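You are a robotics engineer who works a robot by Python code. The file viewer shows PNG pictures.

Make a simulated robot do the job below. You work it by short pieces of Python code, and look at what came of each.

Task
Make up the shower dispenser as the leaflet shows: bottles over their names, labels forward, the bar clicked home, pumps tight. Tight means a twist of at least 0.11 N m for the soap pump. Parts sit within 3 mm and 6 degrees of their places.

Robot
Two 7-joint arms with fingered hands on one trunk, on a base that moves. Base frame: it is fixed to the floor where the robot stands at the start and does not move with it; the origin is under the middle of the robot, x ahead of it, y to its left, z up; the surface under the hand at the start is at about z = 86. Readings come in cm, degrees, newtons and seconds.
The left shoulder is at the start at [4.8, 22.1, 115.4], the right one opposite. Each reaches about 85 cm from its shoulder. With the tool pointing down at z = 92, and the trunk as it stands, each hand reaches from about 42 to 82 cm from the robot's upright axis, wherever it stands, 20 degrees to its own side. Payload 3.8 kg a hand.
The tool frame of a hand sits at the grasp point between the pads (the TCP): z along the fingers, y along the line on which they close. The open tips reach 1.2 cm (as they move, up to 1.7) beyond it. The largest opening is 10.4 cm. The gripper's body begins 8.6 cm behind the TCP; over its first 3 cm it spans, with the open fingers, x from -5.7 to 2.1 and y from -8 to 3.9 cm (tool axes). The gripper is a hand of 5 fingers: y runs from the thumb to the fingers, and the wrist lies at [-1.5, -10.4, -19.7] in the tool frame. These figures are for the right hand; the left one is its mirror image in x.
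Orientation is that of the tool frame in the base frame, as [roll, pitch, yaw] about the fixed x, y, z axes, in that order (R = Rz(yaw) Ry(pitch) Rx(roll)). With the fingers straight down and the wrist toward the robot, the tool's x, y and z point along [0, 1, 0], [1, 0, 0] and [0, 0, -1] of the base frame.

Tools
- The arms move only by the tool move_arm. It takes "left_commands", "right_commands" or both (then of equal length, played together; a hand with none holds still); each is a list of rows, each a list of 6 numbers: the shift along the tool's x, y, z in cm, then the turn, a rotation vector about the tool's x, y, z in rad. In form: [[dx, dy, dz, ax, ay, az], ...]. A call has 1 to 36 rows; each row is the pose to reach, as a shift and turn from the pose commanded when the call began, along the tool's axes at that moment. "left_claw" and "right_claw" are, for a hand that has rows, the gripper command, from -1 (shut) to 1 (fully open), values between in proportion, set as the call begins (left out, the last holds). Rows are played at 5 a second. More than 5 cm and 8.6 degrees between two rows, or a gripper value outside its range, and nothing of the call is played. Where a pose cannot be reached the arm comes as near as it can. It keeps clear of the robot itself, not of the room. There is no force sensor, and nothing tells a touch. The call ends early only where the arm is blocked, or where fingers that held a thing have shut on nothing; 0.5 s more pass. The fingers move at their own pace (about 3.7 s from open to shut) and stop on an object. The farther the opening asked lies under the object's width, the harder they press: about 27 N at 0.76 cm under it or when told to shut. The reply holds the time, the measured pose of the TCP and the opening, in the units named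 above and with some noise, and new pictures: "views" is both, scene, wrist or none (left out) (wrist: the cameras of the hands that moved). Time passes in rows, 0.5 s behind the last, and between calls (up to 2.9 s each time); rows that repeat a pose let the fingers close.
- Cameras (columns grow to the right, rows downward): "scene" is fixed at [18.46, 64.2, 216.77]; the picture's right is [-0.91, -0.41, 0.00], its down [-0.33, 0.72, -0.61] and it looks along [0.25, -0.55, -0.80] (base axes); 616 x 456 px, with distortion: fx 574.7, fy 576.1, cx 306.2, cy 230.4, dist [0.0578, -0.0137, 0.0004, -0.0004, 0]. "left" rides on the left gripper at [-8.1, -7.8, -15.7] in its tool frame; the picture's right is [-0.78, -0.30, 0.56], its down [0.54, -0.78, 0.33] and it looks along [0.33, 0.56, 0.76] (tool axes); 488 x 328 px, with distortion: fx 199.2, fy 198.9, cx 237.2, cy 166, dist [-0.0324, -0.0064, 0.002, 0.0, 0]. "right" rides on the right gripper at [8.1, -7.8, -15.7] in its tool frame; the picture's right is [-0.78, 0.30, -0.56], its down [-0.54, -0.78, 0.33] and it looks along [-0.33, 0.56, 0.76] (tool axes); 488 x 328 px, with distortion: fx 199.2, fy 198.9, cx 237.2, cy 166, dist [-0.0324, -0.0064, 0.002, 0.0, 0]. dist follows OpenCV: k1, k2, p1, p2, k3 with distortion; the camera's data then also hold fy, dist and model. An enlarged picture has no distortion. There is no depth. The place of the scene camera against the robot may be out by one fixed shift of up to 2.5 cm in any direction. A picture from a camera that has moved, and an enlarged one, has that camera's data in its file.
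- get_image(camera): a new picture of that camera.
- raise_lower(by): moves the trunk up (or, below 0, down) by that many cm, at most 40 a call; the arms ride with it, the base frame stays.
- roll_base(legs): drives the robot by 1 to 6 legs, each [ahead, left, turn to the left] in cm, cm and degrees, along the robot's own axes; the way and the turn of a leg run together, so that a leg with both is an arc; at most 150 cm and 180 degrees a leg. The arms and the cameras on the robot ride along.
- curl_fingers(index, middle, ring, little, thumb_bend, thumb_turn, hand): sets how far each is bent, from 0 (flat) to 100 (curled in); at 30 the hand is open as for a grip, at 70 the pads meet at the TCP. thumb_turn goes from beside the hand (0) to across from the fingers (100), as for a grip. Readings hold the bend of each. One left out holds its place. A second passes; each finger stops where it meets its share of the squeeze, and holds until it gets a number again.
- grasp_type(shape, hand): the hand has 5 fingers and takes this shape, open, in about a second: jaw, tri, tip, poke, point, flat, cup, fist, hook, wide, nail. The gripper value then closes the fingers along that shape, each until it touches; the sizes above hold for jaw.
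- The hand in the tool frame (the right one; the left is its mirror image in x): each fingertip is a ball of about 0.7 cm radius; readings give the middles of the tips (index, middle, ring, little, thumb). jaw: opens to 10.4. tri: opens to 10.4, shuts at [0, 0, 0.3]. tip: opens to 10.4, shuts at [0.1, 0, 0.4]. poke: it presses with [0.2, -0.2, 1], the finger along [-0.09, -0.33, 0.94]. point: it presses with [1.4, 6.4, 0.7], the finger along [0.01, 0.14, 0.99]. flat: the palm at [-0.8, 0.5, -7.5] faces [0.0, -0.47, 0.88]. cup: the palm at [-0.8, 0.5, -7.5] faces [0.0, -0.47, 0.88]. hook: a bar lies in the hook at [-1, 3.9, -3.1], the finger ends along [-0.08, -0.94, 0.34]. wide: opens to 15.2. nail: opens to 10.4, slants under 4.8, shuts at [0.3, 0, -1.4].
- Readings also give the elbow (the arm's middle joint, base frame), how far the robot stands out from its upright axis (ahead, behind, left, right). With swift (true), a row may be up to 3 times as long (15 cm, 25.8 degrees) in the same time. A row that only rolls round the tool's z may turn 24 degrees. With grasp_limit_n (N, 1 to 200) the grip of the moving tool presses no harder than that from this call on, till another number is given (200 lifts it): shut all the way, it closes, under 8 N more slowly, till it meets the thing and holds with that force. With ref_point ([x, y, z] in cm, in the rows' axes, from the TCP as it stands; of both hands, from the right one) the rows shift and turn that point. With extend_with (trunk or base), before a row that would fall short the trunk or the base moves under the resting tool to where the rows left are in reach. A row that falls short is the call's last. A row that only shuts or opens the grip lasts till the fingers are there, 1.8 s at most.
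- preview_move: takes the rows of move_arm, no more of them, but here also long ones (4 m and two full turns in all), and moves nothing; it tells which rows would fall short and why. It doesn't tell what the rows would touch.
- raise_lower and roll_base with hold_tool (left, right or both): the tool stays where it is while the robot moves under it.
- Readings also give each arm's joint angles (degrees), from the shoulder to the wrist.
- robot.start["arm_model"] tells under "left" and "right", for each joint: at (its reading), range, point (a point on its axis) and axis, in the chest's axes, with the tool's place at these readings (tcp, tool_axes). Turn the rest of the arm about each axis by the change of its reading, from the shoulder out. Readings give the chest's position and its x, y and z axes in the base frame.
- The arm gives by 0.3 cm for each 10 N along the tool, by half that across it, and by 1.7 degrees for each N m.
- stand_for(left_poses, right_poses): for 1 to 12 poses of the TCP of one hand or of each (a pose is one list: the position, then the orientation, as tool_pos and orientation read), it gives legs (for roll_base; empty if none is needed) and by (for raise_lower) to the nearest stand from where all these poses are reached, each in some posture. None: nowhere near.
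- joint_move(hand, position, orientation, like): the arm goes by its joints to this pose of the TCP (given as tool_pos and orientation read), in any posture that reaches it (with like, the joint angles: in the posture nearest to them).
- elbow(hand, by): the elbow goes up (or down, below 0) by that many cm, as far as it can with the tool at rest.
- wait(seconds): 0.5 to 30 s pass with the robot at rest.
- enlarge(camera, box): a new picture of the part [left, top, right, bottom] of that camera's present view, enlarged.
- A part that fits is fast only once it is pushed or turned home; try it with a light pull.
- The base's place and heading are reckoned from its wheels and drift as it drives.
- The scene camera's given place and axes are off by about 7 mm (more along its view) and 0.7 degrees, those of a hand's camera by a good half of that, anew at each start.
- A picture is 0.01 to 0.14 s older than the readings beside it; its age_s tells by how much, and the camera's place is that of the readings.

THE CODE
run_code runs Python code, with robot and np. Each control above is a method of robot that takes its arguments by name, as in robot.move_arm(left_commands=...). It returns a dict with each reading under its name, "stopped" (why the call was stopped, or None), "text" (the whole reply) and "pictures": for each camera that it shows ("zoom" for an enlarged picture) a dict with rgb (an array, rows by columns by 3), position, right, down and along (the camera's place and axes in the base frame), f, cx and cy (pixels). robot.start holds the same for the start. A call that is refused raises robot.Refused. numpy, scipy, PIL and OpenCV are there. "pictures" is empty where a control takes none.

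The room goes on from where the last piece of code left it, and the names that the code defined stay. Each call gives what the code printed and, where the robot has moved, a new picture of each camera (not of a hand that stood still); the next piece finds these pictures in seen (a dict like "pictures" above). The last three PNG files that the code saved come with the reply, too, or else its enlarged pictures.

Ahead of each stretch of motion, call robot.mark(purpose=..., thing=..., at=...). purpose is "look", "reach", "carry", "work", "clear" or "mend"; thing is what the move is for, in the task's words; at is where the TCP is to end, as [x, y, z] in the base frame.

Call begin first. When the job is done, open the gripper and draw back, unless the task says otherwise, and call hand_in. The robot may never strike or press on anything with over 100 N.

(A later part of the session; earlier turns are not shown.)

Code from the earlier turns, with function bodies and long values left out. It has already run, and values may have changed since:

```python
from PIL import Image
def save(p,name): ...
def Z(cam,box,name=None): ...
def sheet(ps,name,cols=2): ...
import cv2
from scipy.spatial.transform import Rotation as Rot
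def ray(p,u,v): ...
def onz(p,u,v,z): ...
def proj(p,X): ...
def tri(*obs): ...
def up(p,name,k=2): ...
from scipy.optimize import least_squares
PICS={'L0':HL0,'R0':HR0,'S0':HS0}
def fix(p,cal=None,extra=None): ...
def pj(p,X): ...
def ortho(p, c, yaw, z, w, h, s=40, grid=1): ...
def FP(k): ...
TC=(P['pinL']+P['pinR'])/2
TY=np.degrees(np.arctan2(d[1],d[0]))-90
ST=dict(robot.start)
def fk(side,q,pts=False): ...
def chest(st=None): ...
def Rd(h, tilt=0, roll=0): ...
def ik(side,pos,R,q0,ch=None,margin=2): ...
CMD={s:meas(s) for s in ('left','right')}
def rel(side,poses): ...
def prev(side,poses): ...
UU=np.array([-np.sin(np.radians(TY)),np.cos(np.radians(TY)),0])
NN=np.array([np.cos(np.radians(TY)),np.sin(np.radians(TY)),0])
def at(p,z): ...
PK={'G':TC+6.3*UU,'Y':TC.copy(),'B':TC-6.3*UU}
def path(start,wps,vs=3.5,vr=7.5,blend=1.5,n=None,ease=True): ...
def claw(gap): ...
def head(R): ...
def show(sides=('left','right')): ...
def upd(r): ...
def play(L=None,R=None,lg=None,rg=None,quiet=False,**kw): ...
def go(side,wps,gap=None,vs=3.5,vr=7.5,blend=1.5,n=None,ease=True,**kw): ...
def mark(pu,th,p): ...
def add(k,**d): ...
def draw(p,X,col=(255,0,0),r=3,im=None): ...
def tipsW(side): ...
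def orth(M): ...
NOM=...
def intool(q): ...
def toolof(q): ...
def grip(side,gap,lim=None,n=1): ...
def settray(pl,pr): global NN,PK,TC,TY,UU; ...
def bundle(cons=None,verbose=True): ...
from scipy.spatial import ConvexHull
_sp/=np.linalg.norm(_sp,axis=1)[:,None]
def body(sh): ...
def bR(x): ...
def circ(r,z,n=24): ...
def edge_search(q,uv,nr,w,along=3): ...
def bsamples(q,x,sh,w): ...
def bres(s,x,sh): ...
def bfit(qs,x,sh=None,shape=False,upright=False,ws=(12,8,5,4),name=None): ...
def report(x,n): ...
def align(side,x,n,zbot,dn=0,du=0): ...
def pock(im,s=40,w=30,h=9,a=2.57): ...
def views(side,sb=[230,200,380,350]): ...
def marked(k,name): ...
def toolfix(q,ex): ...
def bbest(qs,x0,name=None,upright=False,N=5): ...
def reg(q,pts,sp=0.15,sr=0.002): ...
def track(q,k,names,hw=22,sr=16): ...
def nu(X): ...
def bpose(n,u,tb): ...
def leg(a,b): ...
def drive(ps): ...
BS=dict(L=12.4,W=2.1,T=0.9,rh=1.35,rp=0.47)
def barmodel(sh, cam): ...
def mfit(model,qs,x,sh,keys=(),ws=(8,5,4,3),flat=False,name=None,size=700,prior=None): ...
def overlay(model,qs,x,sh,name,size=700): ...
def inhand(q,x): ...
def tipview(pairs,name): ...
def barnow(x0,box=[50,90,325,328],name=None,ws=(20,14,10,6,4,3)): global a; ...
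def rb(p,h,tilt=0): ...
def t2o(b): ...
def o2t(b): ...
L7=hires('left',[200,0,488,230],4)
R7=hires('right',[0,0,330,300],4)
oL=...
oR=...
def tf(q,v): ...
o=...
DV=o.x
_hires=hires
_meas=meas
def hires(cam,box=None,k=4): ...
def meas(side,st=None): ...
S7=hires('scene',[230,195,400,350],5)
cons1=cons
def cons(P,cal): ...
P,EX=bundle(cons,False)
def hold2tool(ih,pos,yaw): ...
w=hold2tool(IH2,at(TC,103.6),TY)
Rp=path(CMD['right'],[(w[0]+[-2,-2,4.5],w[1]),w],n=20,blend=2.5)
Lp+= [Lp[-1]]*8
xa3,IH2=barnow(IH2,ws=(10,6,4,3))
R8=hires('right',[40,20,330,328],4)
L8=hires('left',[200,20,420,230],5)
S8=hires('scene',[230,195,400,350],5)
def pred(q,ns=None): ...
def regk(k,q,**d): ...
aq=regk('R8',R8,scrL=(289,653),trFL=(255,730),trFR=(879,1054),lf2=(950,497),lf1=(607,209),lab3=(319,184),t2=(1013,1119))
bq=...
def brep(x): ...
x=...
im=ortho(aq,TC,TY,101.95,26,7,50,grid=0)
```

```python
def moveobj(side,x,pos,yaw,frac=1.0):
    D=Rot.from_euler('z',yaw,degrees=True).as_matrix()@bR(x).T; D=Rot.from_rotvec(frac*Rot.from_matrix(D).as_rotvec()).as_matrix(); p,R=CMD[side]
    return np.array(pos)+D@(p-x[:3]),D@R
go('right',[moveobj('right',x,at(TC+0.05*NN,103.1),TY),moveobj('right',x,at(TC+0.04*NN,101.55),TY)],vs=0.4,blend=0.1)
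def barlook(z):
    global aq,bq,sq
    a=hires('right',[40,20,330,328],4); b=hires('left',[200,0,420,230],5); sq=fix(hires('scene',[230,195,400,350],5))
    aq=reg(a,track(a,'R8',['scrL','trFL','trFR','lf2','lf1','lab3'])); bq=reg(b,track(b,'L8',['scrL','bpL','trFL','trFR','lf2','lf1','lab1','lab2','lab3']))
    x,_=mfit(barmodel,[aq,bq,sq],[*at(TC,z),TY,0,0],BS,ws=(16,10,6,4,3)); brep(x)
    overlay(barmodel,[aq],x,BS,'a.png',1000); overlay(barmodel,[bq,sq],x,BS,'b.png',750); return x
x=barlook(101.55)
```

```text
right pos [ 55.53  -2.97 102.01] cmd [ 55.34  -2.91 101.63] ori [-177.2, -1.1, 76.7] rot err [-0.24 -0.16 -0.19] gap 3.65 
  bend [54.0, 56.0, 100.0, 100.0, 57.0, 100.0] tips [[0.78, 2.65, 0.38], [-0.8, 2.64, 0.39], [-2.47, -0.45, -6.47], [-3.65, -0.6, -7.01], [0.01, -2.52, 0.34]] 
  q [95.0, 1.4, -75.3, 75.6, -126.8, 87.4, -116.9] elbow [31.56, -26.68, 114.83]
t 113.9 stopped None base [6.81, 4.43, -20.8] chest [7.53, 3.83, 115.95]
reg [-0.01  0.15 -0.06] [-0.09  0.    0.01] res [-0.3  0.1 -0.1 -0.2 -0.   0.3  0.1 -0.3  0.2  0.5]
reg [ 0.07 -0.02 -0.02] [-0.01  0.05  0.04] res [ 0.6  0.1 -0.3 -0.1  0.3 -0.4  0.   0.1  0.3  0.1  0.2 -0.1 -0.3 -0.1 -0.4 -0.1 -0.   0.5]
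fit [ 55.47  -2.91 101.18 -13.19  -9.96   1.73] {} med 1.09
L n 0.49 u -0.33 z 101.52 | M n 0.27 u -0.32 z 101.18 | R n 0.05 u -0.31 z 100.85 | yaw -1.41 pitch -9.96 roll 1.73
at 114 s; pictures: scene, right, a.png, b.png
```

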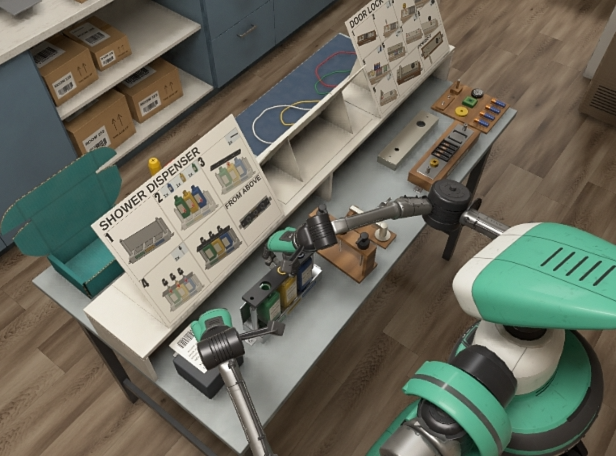

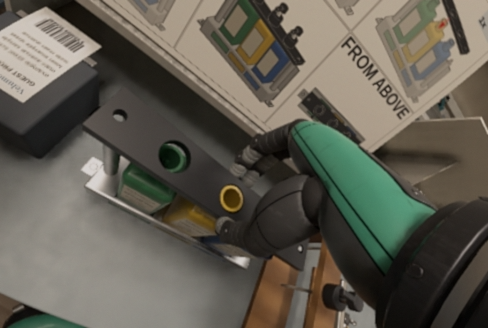

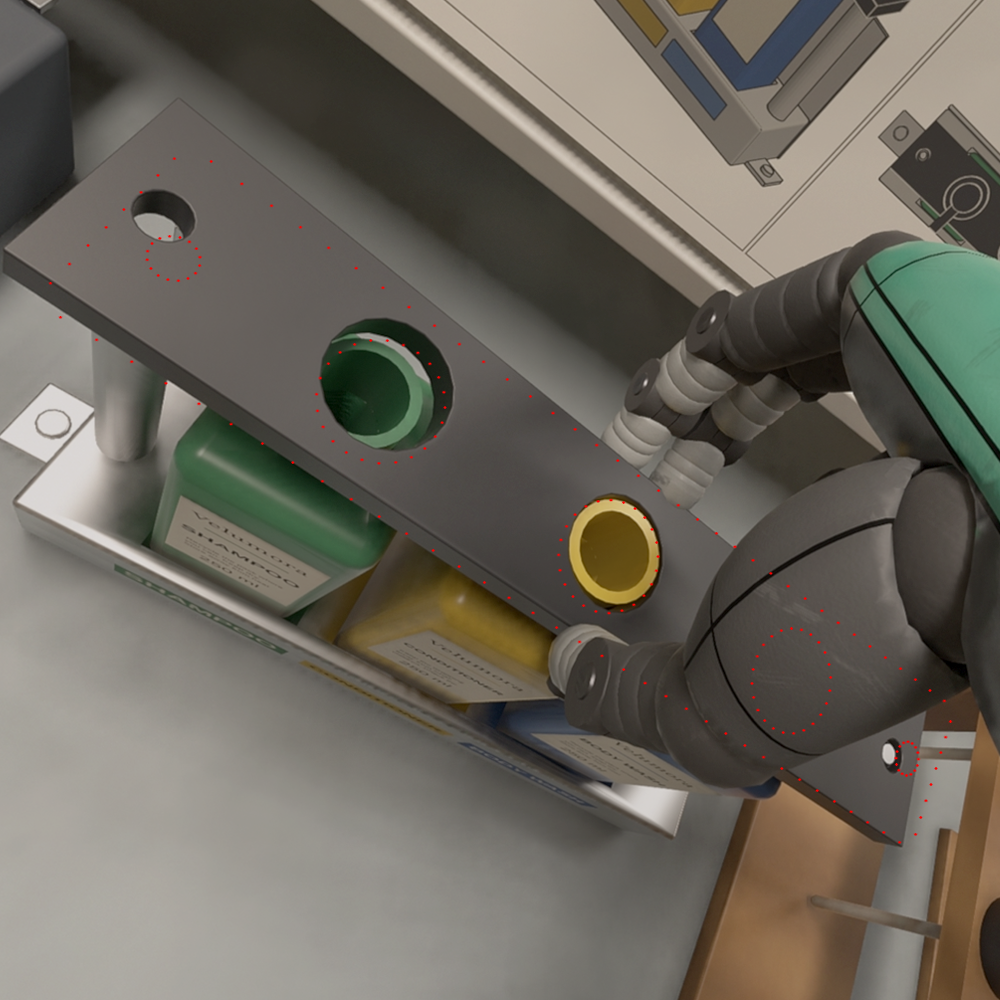

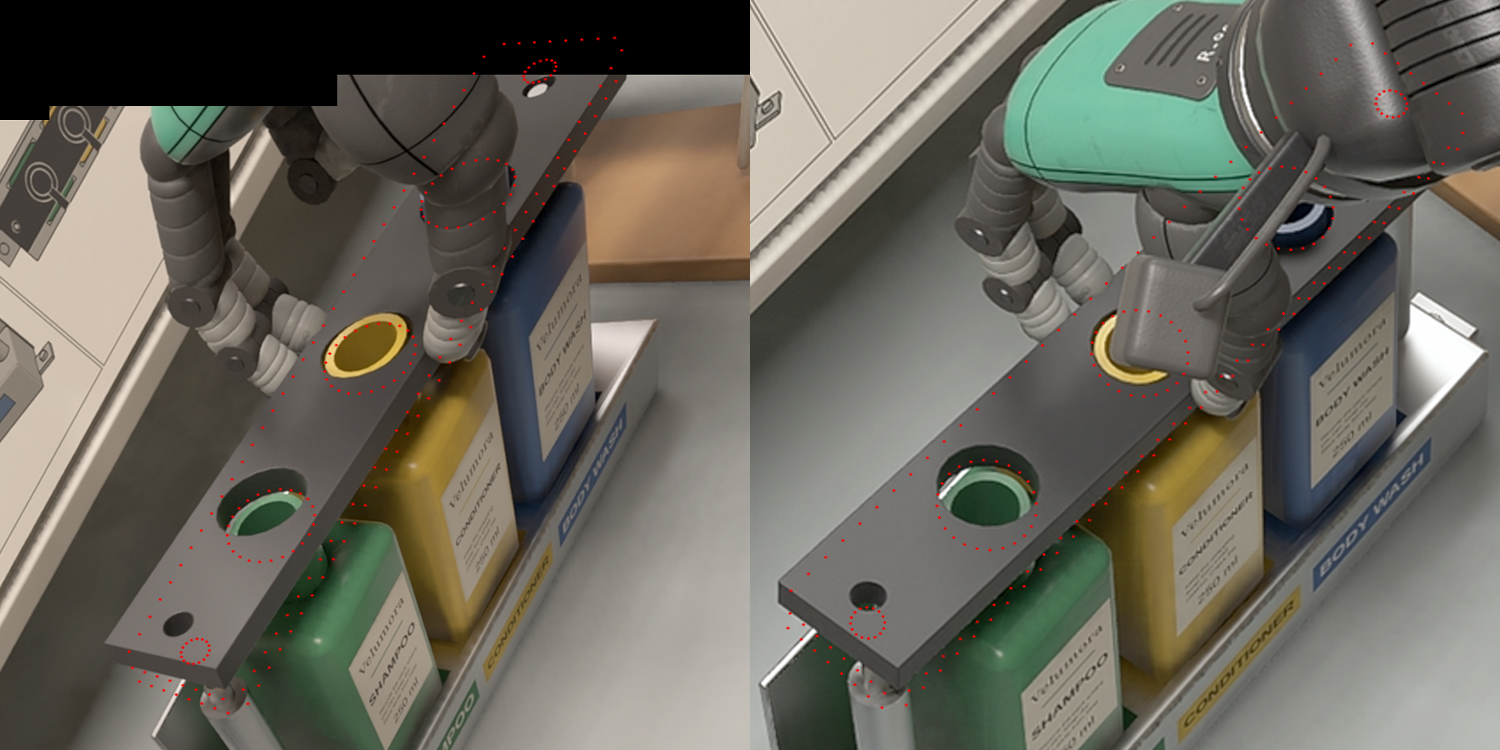

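```python
x,_=mfit(barmodel,[aq,bq,sq],[*at(TC,101.95),TY,0,7.5],BS,ws=(16,10,6,4,3)); brep(x)
overlay(barmodel,[aq,bq,sq],x,BS,'a.png',560)
def ring(sh,cam):
    c=circ(1,0,32); t=np.stack([-c[:,1],c[:,0],c[:,2]],1); return np.vstack([c*sh['ri'],c*sh['ro']]),np.vstack([t,t])
xy,sy=mfit(ring,[aq,bq,sq],[*P['nY'],0,0,0],dict(ri=0.93,ro=1.22),keys=['ri','ro'],flat=True,ws=(4,3)); print('Y',(xy[:3]-TC)@NN,(xy[:3]-TC)@UU)
a6=fix(hires('right',[135,125,210,190],6),None,aq['ex']); b6=fix(hires('left',[270,50,345,105],6),None,bq['ex'])
ims=[]
for q in(a6,b6,sq):
    im=ortho(q,PK['G'],TY,101.95,4.4,4.4,120,grid=0); im=(255*(im/255.)**0.65).astype(np.uint8)
    def pt(X): return np.stack([264-(X-PK['G'])@UU*120,264-(X-PK['G'])@NN*120],1)
    for X,col in((circ(0.93,0,40)+P['nG'],(255,0,0)),(circ(sy['ro'],0,40)+P['nG'],(255,0,0)),((circ(1.34,-0.92,40)+[0,6.38,0])@bR(x).T+x[:3],(0,255,255)),((circ(1.34,0,40)+[0,6.38,0])@bR(x).T+x[:3],(255,255,0))):
        for u in pt(X): cv2.circle(im,(int(u[0]),int(u[1])),1,col,-1)
    ims.append(im)
sheet(ims,'b.png',3)
for y in(6.38,0,-6.38):
    X=x[:3]+bR(x)@[0,y,-0.92]; print('hole bottom',(X-TC)@NN,(X-TC)@UU,X[2])
```

```text
fit [ 55.36  -2.68 101.95 -12.41  -0.11   7.09] {} med 0.5
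L n 0.23 u -0.21 z 103.32 | M n 0.12 u -0.12 z 101.95 | R n -0.00 u -0.03 z 100.57 | yaw -0.63 pitch -0.11 roll 7.09
fit [ 55.37  -2.62 101.95  -5.53  -0.     0.  ] {'ri': 0.95, 'ro': 1.23} med 0.15
Y 0.10719219656407299 -0.060879039992341906
hole bottom 0.18647592471657676 6.324945796582741 101.8196185873926
hole bottom 0.1181703365206671 -0.005952601655337819 101.03256089077325
hole bottom 0.04986474832475767 -6.336850999893417 100.2455031941539
at 114 s; pictures: a.png, b.png
```

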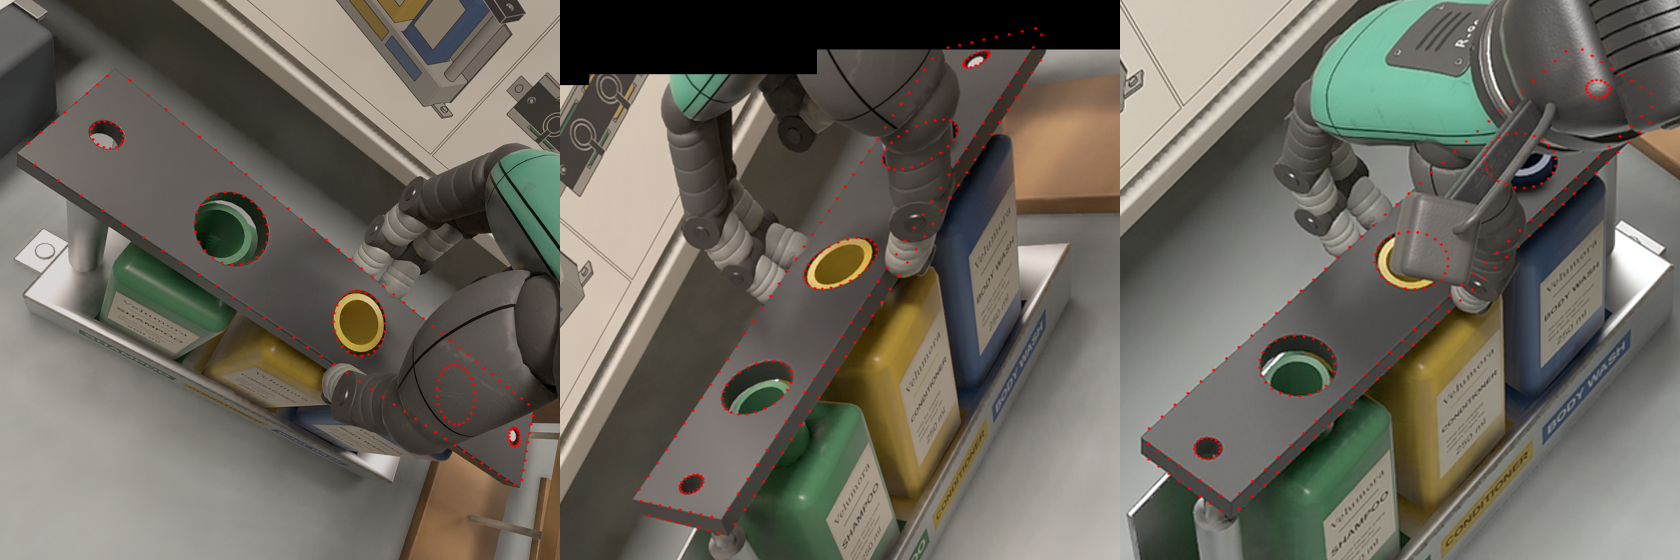

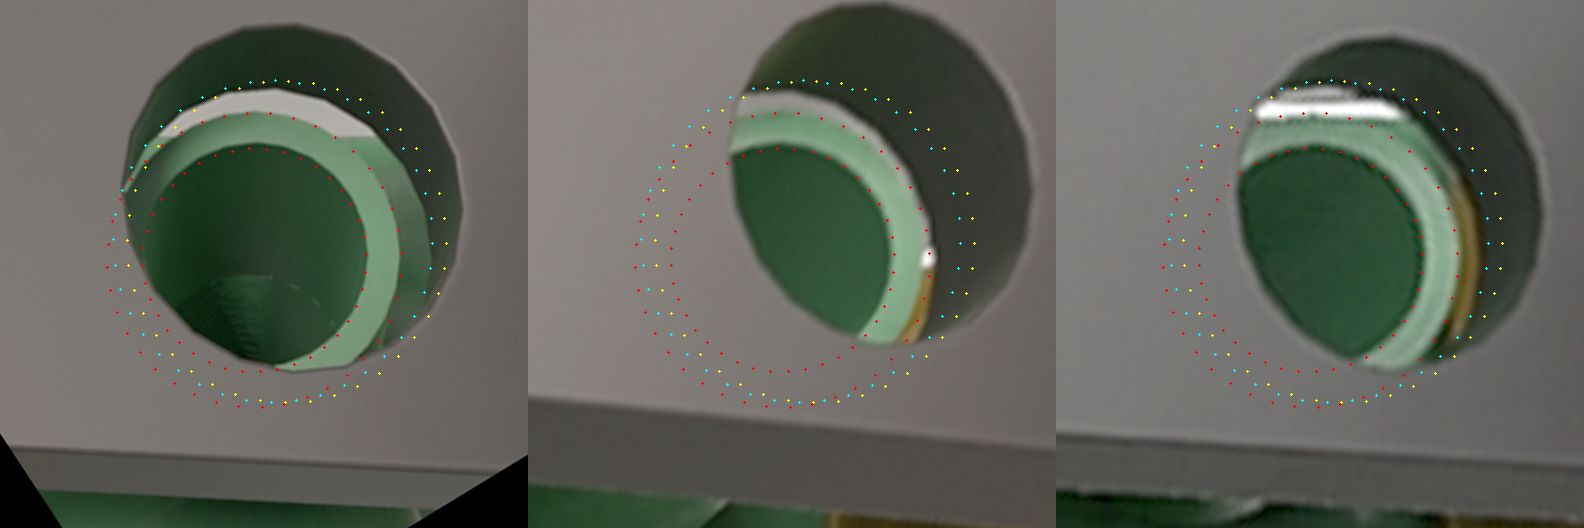

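```python
def moveto(side,x,xt):
    D=bR(xt)@bR(x).T; p,R=CMD[side]; return np.array(xt[:3])+D@(p-x[:3]),D@R
xt=np.array([*at(TC+0.05*NN+0.0*UU,102.42+0.25),TY,0,4.0])
w=moveto('right',x,xt); mark('mend','bar',w[0])
go('right',[w],n=4)
def barlook(x0):
    global aq,bq,sq
    a=hires('right',[40,20,330,328],4); b=hires('left',[200,0,420,230],5); sq=fix(hires('scene',[230,195,400,350],5))
    aq=reg(a,track(a,'R8',['scrL','trFL','trFR','lf2','lf1','lab3'])); bq=reg(b,track(b,'L8',['scrL','bpL','trFL','trFR','lf2','lf1','lab1','lab2','lab3']))
    import io,contextlib; out=[]
    for dr in(0,-2,2,4):
        f=io.StringIO()
        with contextlib.redirect_stdout(f): x,_=mfit(barmodel,[aq,bq,sq],np.array(x0)+[0,0,0,0,0,dr],BS,ws=(16,10,6,4,3))
        out.append((float(f.getvalue().split('med')[1]),x))
    out.sort(key=lambda t:t[0]); x=out[0][1]; print([o[0] for o in out]); brep(x)
    for y in(6.38,0,-6.38):
        X=x[:3]+bR(x)@[0,y,-0.92]; print('hole bottom %.2f %.2f %.2f'%((X-TC)@NN,(X-TC)@UU,X[2]))
    overlay(barmodel,[aq],x,BS,'a.png',900); overlay(barmodel,[bq,sq],x,BS,'b.png',700); return x
x=barlook(xt-[0,0,0.25,0,0,0])
```

```text
right pos [ 55.31  -2.8  102.21] cmd [ 55.3   -2.8  102.37] ori [-176.7, 1.9, 77.2] rot err [-0.11  0.09 -0.32] gap 3.64 
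  bend [54.0, 56.0, 100.0, 100.0, 57.0, 100.0] tips [[0.78, 2.65, 0.38], [-0.8, 2.64, 0.39], [-2.47, -0.45, -6.47], [-3.65, -0.6, -7.01], [0.01, -2.52, 0.34]] 
  q [96.5, -0.6, -76.2, 73.4, -126.3, 89.2, -118.6] elbow [31.96, -25.25, 115.53]
t 115.2 stopped None base [6.81, 4.43, -20.8] chest [7.55, 3.85, 115.96]
reg [-0.02 -0.07 -0.01] [-0.    0.01  0.01] res [ 0.  -0.5  0.1  0.2 -0.2  0.2]
reg [ 0.1  -0.05  0.02] [0.02 0.08 0.09] res [ 0.4 -0.  -0.4 -0.1  0.1  0.   0.3  0.   0.3  0.3  0.4 -0.1 -0.5 -0.5 -0.2 -0.3 -0.   0.7]
[0.5, 0.5, 0.5, 0.89]
L n -0.09 u -0.23 z 103.65 | M n -0.06 u -0.13 z 102.13 | R n -0.02 u -0.02 z 100.62 | yaw 0.14 pitch -0.48 roll 7.79
hole bottom -0.07 6.32 102.09
hole bottom -0.05 -0.00 101.22
hole bottom -0.03 -6.32 100.36
at 115 s; pictures: scene, right, a.png, b.png
```

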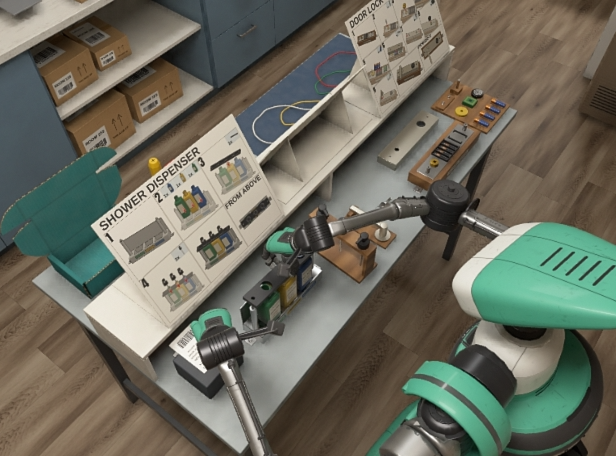

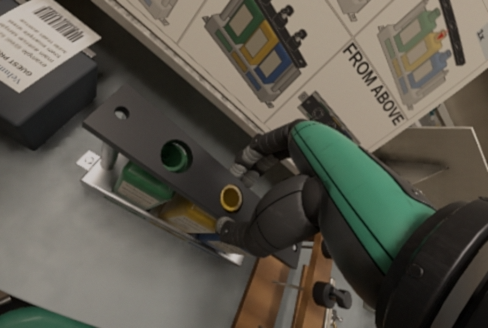

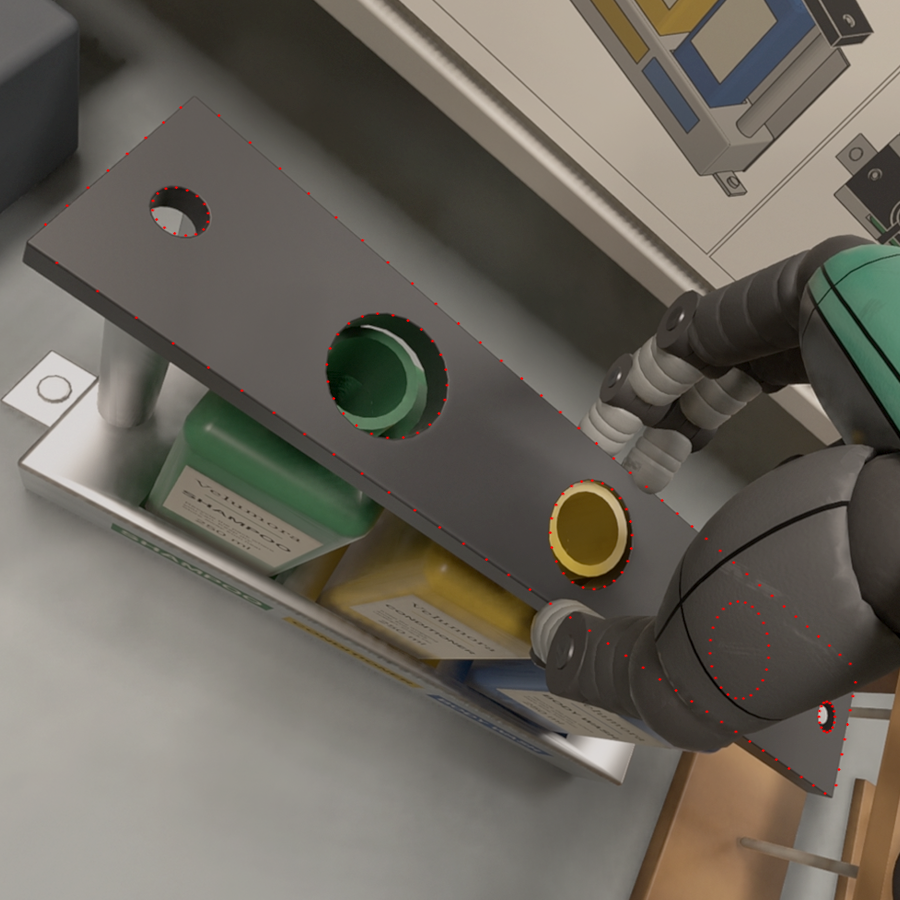

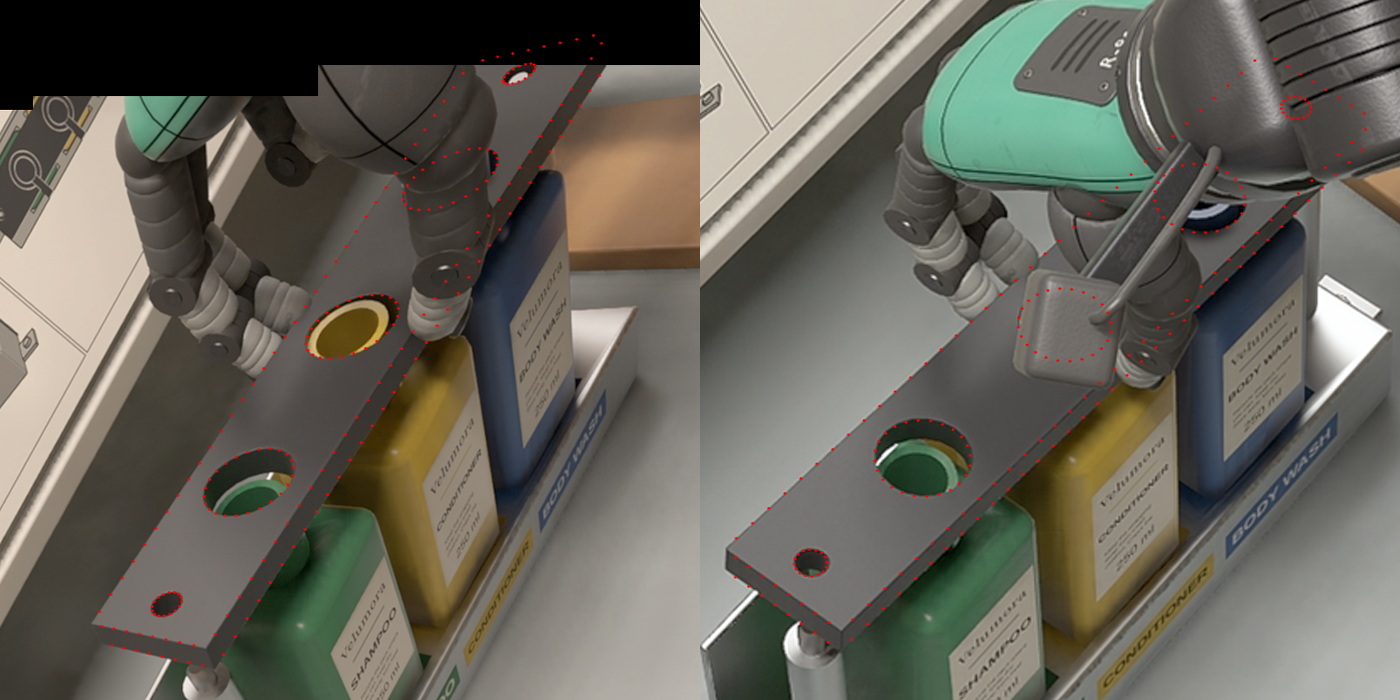

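```python
p,R=CMD['right']; R2=Rot.from_euler('z',-0.25,degrees=True).as_matrix()@R
p1=p+0.03*NN+0.25*UU
go('right',[(at(p1,102.2),R2),(at(p1,101.6),R2)],n=4,blend=0,ease=False)
x=barlook([*at(TC,101.7),TY,0,5.5])
def necks(ns='G',name='c.png'):
    ims=[]
    for n in ns:
        for q in(aq,bq,sq):
            im=ortho(q,PK[n],TY,101.95,4.4,4.4,110,grid=0); im=(255*(im/255.)**0.65).astype(np.uint8)
            def pt(X): return np.stack([242-(X-PK[n])@UU*110,242-(X-PK[n])@NN*110],1)
            for X,col in((circ(0.95,0,40)+P['n'+n],(255,0,0)),(circ(1.23,0,40)+P['n'+n],(255,0,0))):
                for u in pt(X): cv2.circle(im,(int(u[0]),int(u[1])),1,col,-1)
            ims.append(im)
    sheet(ims,name,3)
necks()
```

```text
right pos [ 55.42  -2.77 101.94] cmd [ 55.38  -2.56 101.6 ] ori [-176.9, 2.1, 77.1] rot err [-0.35 -0.07 -0.17] gap 3.69 
  bend [54.0, 56.0, 100.0, 100.0, 56.0, 100.0] tips [[0.78, 2.65, 0.38], [-0.8, 2.64, 0.39], [-2.47, -0.45, -6.47], [-3.65, -0.6, -7.01], [-0.14, -2.6, 0.34]] 
  q [96.3, -0.9, -76.6, 73.0, -126.7, 88.8, -118.4] elbow [31.57, -25.84, 115.42]
t 116.4 stopped None base [6.81, 4.43, -20.8] chest [7.31, 3.82, 115.92]
reg [-0.01 -0.03 -0.15] [-0.03 -0.01  0.05] res [-0.3 -0.3  0.1  0.4  0.2 -0.1]
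reg [-0.03 -0.1   0.07] [ 0.02 -0.02  0.08] res [ 0.3 -0.2 -0.1 -0.4  0.1 -0.   0.1  0.4  0.2 -0.2  0.4 -0.  -0.2 -0.5 -0.6 -0.1 -0.4  0.9]
[0.5, 0.5, 0.54, 1.08]
L n 0.09 u -0.17 z 103.38 | M n 0.06 u -0.08 z 101.99 | R n 0.02 u 0.01 z 100.60 | yaw -0.09 pitch 0.66 roll 7.15
hole bottom 0.07 6.37 101.87
hole bottom 0.05 0.04 101.08
hole bottom 0.03 -6.29 100.28
at 116 s; pictures: scene, right, a.png, b.png, c.png
```

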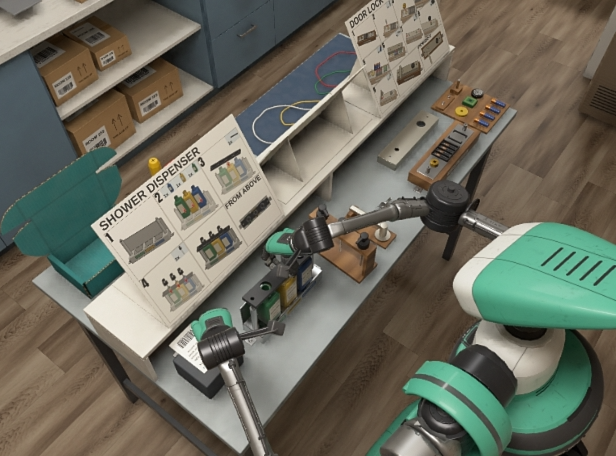

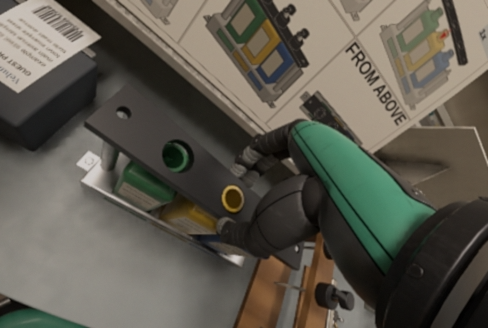

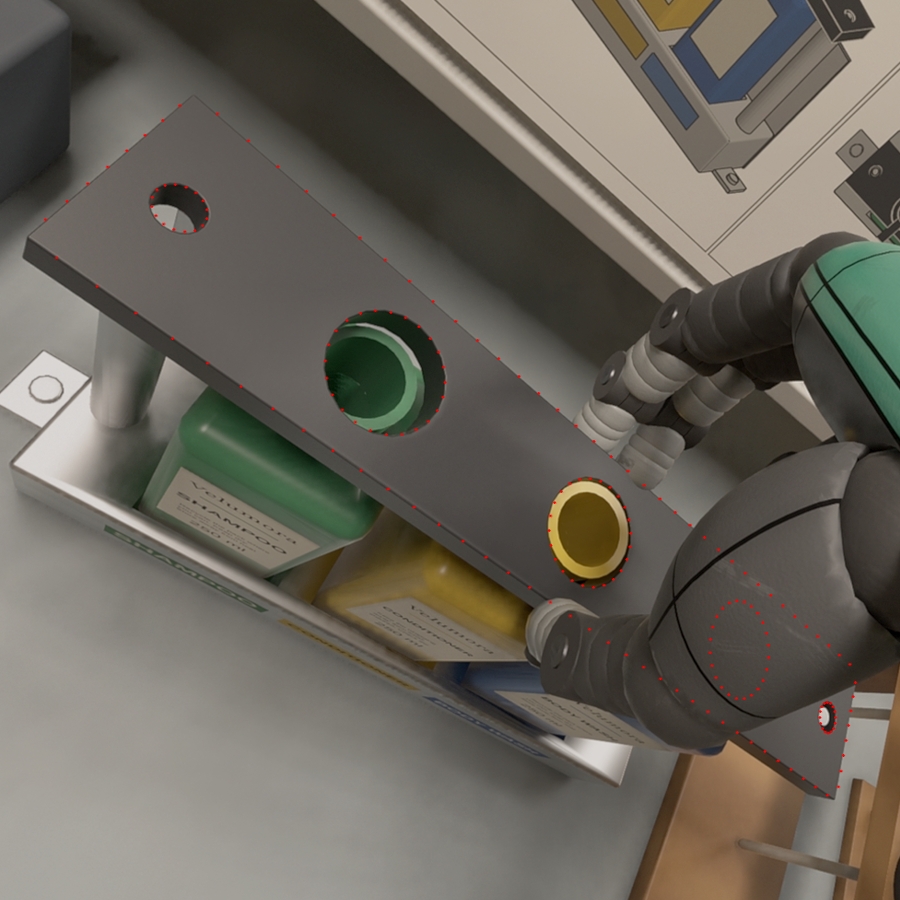

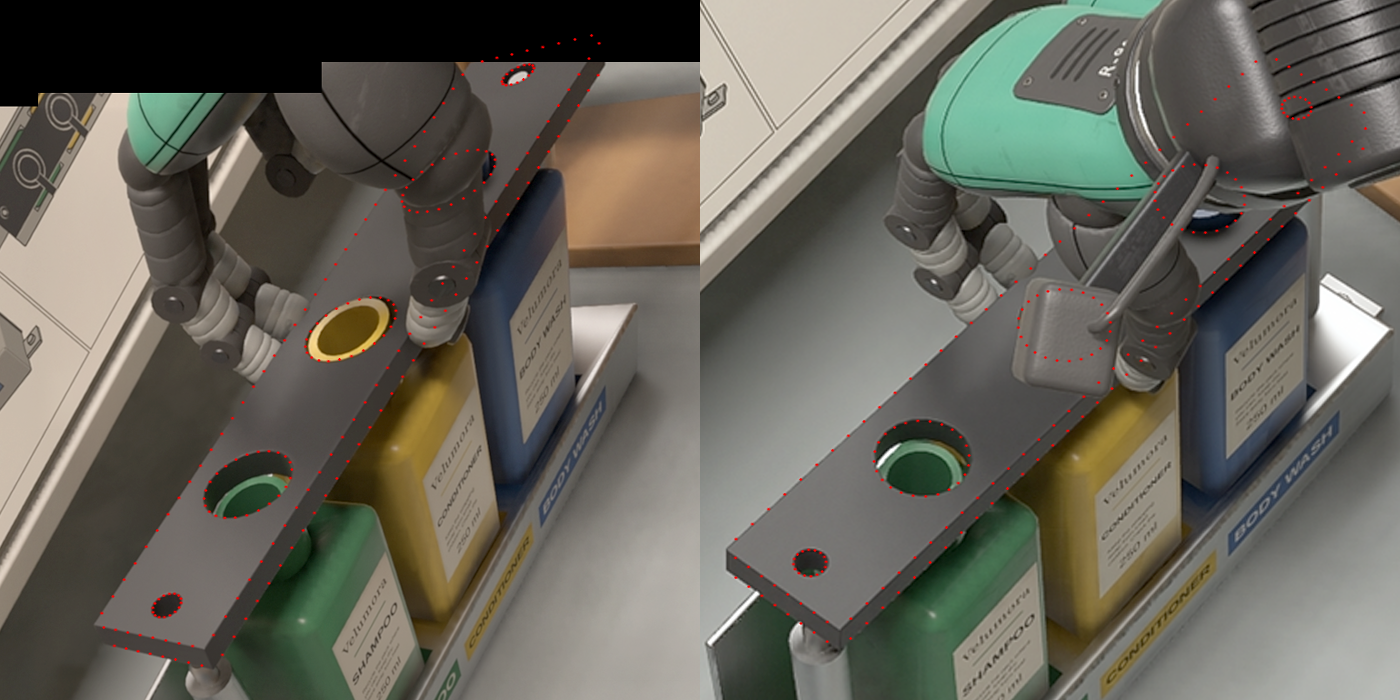

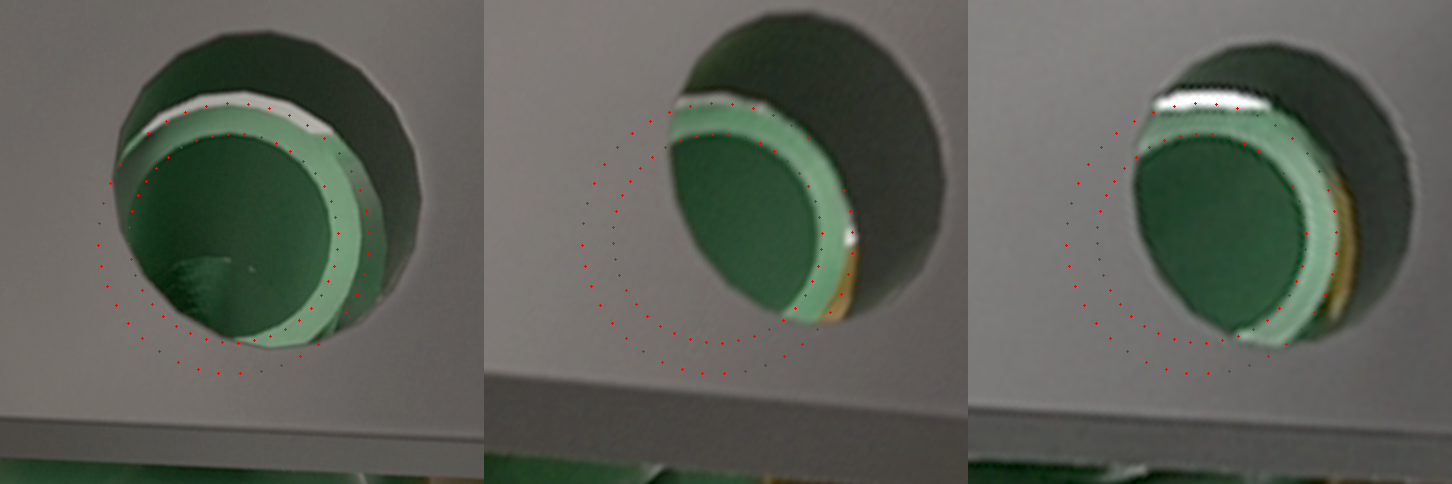

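```python
def tray(n,u,z): return at(TC+n*NN+u*UU,z)
mark('mend','green shampoo bottle',tray(-6,14,93))
upd(robot.grasp_type(shape='point',hand='left')); show(['left'])
tipI=np.array(ST['left_fingertips'][0]); Rn=Rd(TY-45,33)
def tipat(X,R=None):
    R=Rn if R is None else R; return X-R@tipI,R
wps=[tipat(tray(-5,14.5,101.5)),tipat(tray(-1.8,10.25,96.8))]
print(wps[0][0],wps[1][0]); print(prev('left',wps))
p,R=wps[1]
for nm,v in (('cam',NOM['left'][0]),('wrist',[1.5,-10.4,-19.7]),*zip('imrlt',ST['left_fingertips']),('kn1',[1,3,-2]),('kn3',[4.5,3,-3])):
    X=p+R@np.array(v); print(nm,round((X-TC)@NN,1),round((X-TC)@UU,1),round(X[2],1))
Z('scene',[170,290,300,390],'a.png'); Z('left',[100,90,330,290],'b.png')
```

```text
left pos [ 54.88  23.16 109.99] cmd [ 55.  23. 110.] ori [179.9, -0.3, 42.2] rot err [ 0.14 -0.28  0.17] gap 0.0 
  bend [28.0, 99.0, 97.0, 97.0, 100.0, 62.0] tips [[-1.48, 6.28, 0.01], [0.96, -0.7, -5.57], [2.47, -1.12, -5.65], [3.67, -1.09, -6.21], [-1.79, 3.33, -2.76]] 
  q [83.6, 86.7, -51.6, 105.9, 100.3, -76.9, -6.6] elbow [33.16, 48.79, 116.24]
t 118.0 stopped None base [6.81, 4.43, -20.8] chest [7.31, 3.82, 115.91]
[51.69 17.89 98.09] [53.95 13.08 93.39]
every row is in reach
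left fingertips at the last pose, as now bent (base frame): [[63.7, 7.6, 96.7], [61.2, 16.4, 97.6], [62.3, 17.6, 97.5], [63.2, 18.4, 97.9], [61.3, 10.8, 97.4]]
cam -20.9 20.0 102.3
wrist -17.2 29.8 104.2
i -1.8 10.3 96.8
m -6.4 18.3 97.7
r -5.6 19.6 97.5
l -4.9 20.7 98.0
t -4.8 12.8 97.5
kn1 -2.8 14.7 96.7
kn3 -0.7 17.6 97.5
at 118 s; pictures: scene, left, a.png, b.png
```

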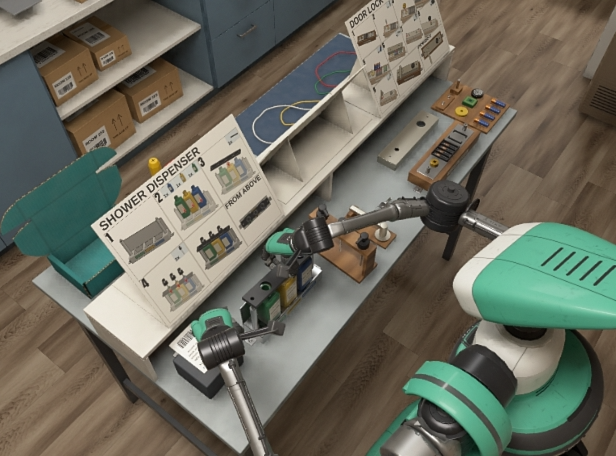

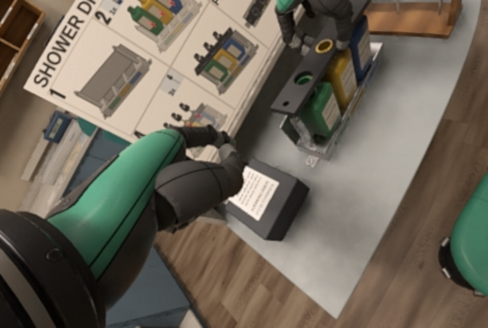

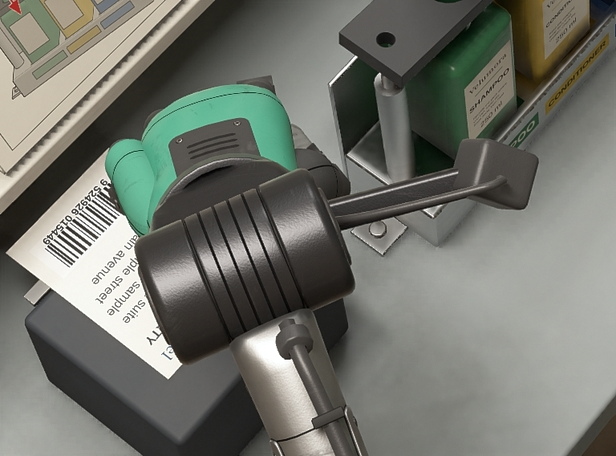

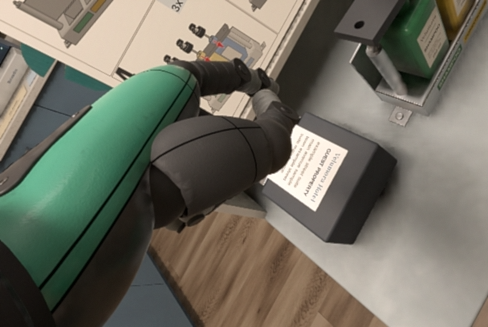

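```python
Rn=Rd(TY-45,38)
go('left',[tipat(tray(-5.5,14,101)),tipat(tray(-1.85,10.2,96.6))],vs=2.5,blend=2)
a=hires('right',[40,20,330,328],4); aq=reg(a,track(a,'R8',['scrL','trFL','trFR','lf2','lf1','lab3'])); sq=fix(hires('scene',[210,250,330,350],5)); b=fix(hires('left',[200,0,360,150],5))
X=tipsW('left')[0]; print((X-TC)@NN,(X-TC)@UU,X[2])
def crop(q,X,cm=10,size=560,balls=(),pts=(),gam=0.75):
    c=pj(q,X)[0]; k=size/(cm*q['f']/((X-q['position'])@q['along']))
    M=np.array([[k,0,size/2-k*c[0]],[0,k,size/2-k*c[1]]]); im=cv2.warpAffine(q['rgb'],M,(size,size),flags=cv2.INTER_CUBIC); im=(255*(im/255.)**gam).astype(np.uint8)
    for B_ in balls:
        uv=pj(q,B_+0.7*_sp)*k+M[:,2]; cv2.polylines(im,[np.round(uv[ConvexHull(uv).vertices]*16).astype(np.int32)],True,(255,0,0),1,cv2.LINE_AA,4)
    if len(pts):
        for u in pj(q,np.array(pts))*k+M[:,2]: cv2.circle(im,(int(u[0]*16),int(u[1]*16)),12,(255,255,0),-1,cv2.LINE_AA,4)
    return im
sheet([crop(q,X,12,balls=[X]) for q in(aq,b,sq)],'a.png',3)
```

```text
left pos [53.95 12.96 92.5 ] cmd [54.07 12.78 92.74] ori [142.1, 0.0, 30.3] rot err [0.08 0.05 0.05] gap 9.6 
  bend [29.0, 100.0, 100.0, 100.0, 99.0, 87.0] tips [[-1.31, 6.36, -0.04], [0.88, -0.74, -5.64], [2.48, -0.93, -6.15], [3.61, -0.99, -6.72], [-1.85, 3.06, -2.67]] 
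  q [-1.0, 28.2, 22.3, 116.3, 85.0, -59.2, -48.0] elbow [23.26, 37.24, 90.01]
t 122.5 stopped None base [6.81, 4.43, -20.8] chest [7.32, 3.83, 115.94]
reg [ 0.06 -0.02  0.09] [-0.07  0.05  0.1 ] res [ 0.1 -0.8 -0.3  0.7  0.2  0.2]
-1.8550190527555759 10.44795321128539 96.43841723602267
at 123 s; pictures: scene, left, a.png
```

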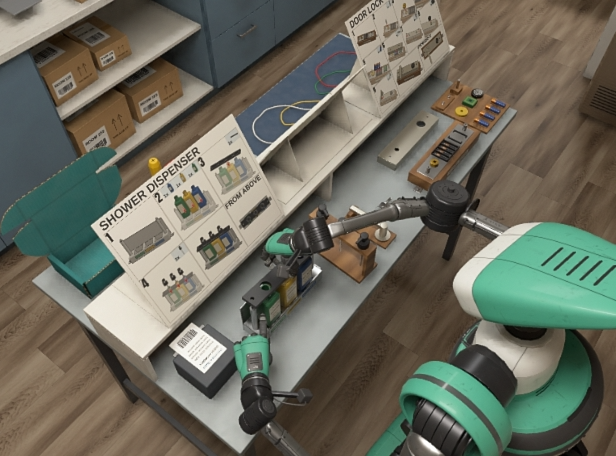

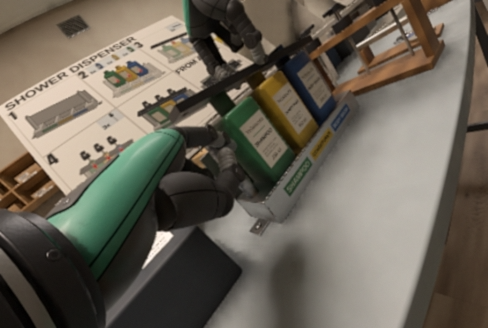

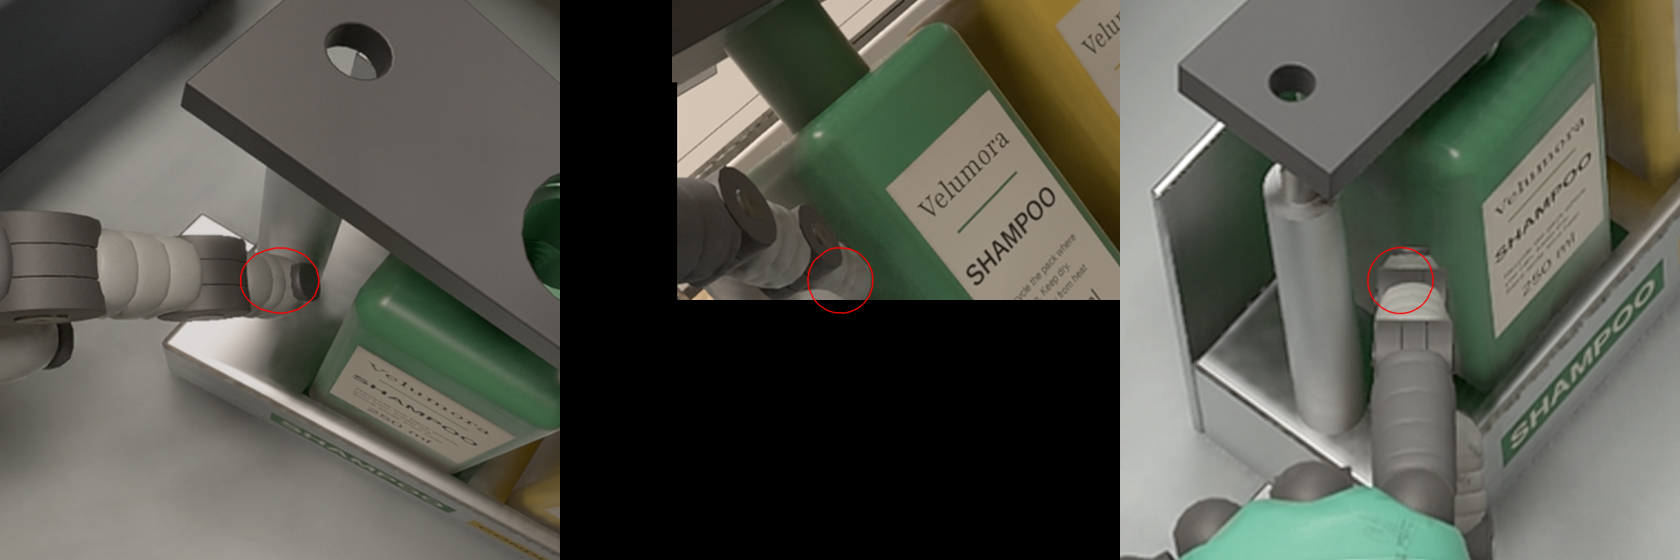

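```python
p,R=CMD['left']
play(L=[(p-d*UU+0.15*NN,R) for d in(0.3,0.6,0.75,0.85,0.95,1.02)])
def barlook2(x0,drs=(0,-2,2)):
    global aq,bq,sq
    a=hires('right',[40,20,330,328],4); sq=fix(hires('scene',[220,195,400,350],5))
    aq=reg(a,track(a,'R8',['scrL','trFL','trFR','lf2','lf1','lab3']))
    import io,contextlib; out=[]
    for dr in drs:
        f=io.StringIO()
        with contextlib.redirect_stdout(f): x,_=mfit(barmodel,[aq,sq],np.array(x0)+[0,0,dr*0.195,0,0,dr],BS,ws=(16,10,6,4,3))
        out.append((float(f.getvalue().split('med')[1]),x))
    out.sort(key=lambda t:t[0]); x=out[0][1]; print([o[0] for o in out]); brep(x)
    for y in(6.38,):
        X=x[:3]+bR(x)@[0,y,-0.92]; print('hole bottom %.2f %.2f %.2f'%((X-TC)@NN,(X-TC)@UU,X[2]))
    overlay(barmodel,[aq,sq],x,BS,'a.png',800); return x
x=barlook2([*at(TC,101.8),TY,0,6.2],(0,-1,1))
bq=fix(hires('left',[150,20,350,200],4)); save(bq,'b.png'); necks()
```

```text
left pos [53.91 11.89 92.62] cmd [54.01 11.75 92.74] ori [142.0, 0.2, 30.3] rot err [-0.11  0.17  0.05] gap 9.6 
  bend [30.0, 100.0, 100.0, 100.0, 99.0, 87.0] tips [[-1.32, 6.11, 0.0], [0.88, -0.74, -5.64], [2.48, -0.93, -6.15], [3.61, -0.99, -6.72], [-1.85, 3.06, -2.67]] 
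  q [-0.6, 28.0, 20.9, 117.2, 83.4, -58.3, -46.6] elbow [23.33, 37.22, 90.13]
t 124.0 stopped None base [6.81, 4.43, -20.8] chest [7.59, 3.84, 115.89]
reg [-0.01  0.07  0.02] [-0.01  0.01 -0.07] res [ 0.3 -0.1 -0.3  0.2]
[0.5, 0.5, 0.5]
L n 0.18 u -0.05 z 102.47 | M n 0.07 u -0.01 z 101.51 | R n -0.04 u 0.03 z 100.56 | yaw -0.59 pitch -0.41 roll 4.90
hole bottom 0.14 6.43 101.14
at 124 s; pictures: scene, right, left, a.png, b.png, c.png
```

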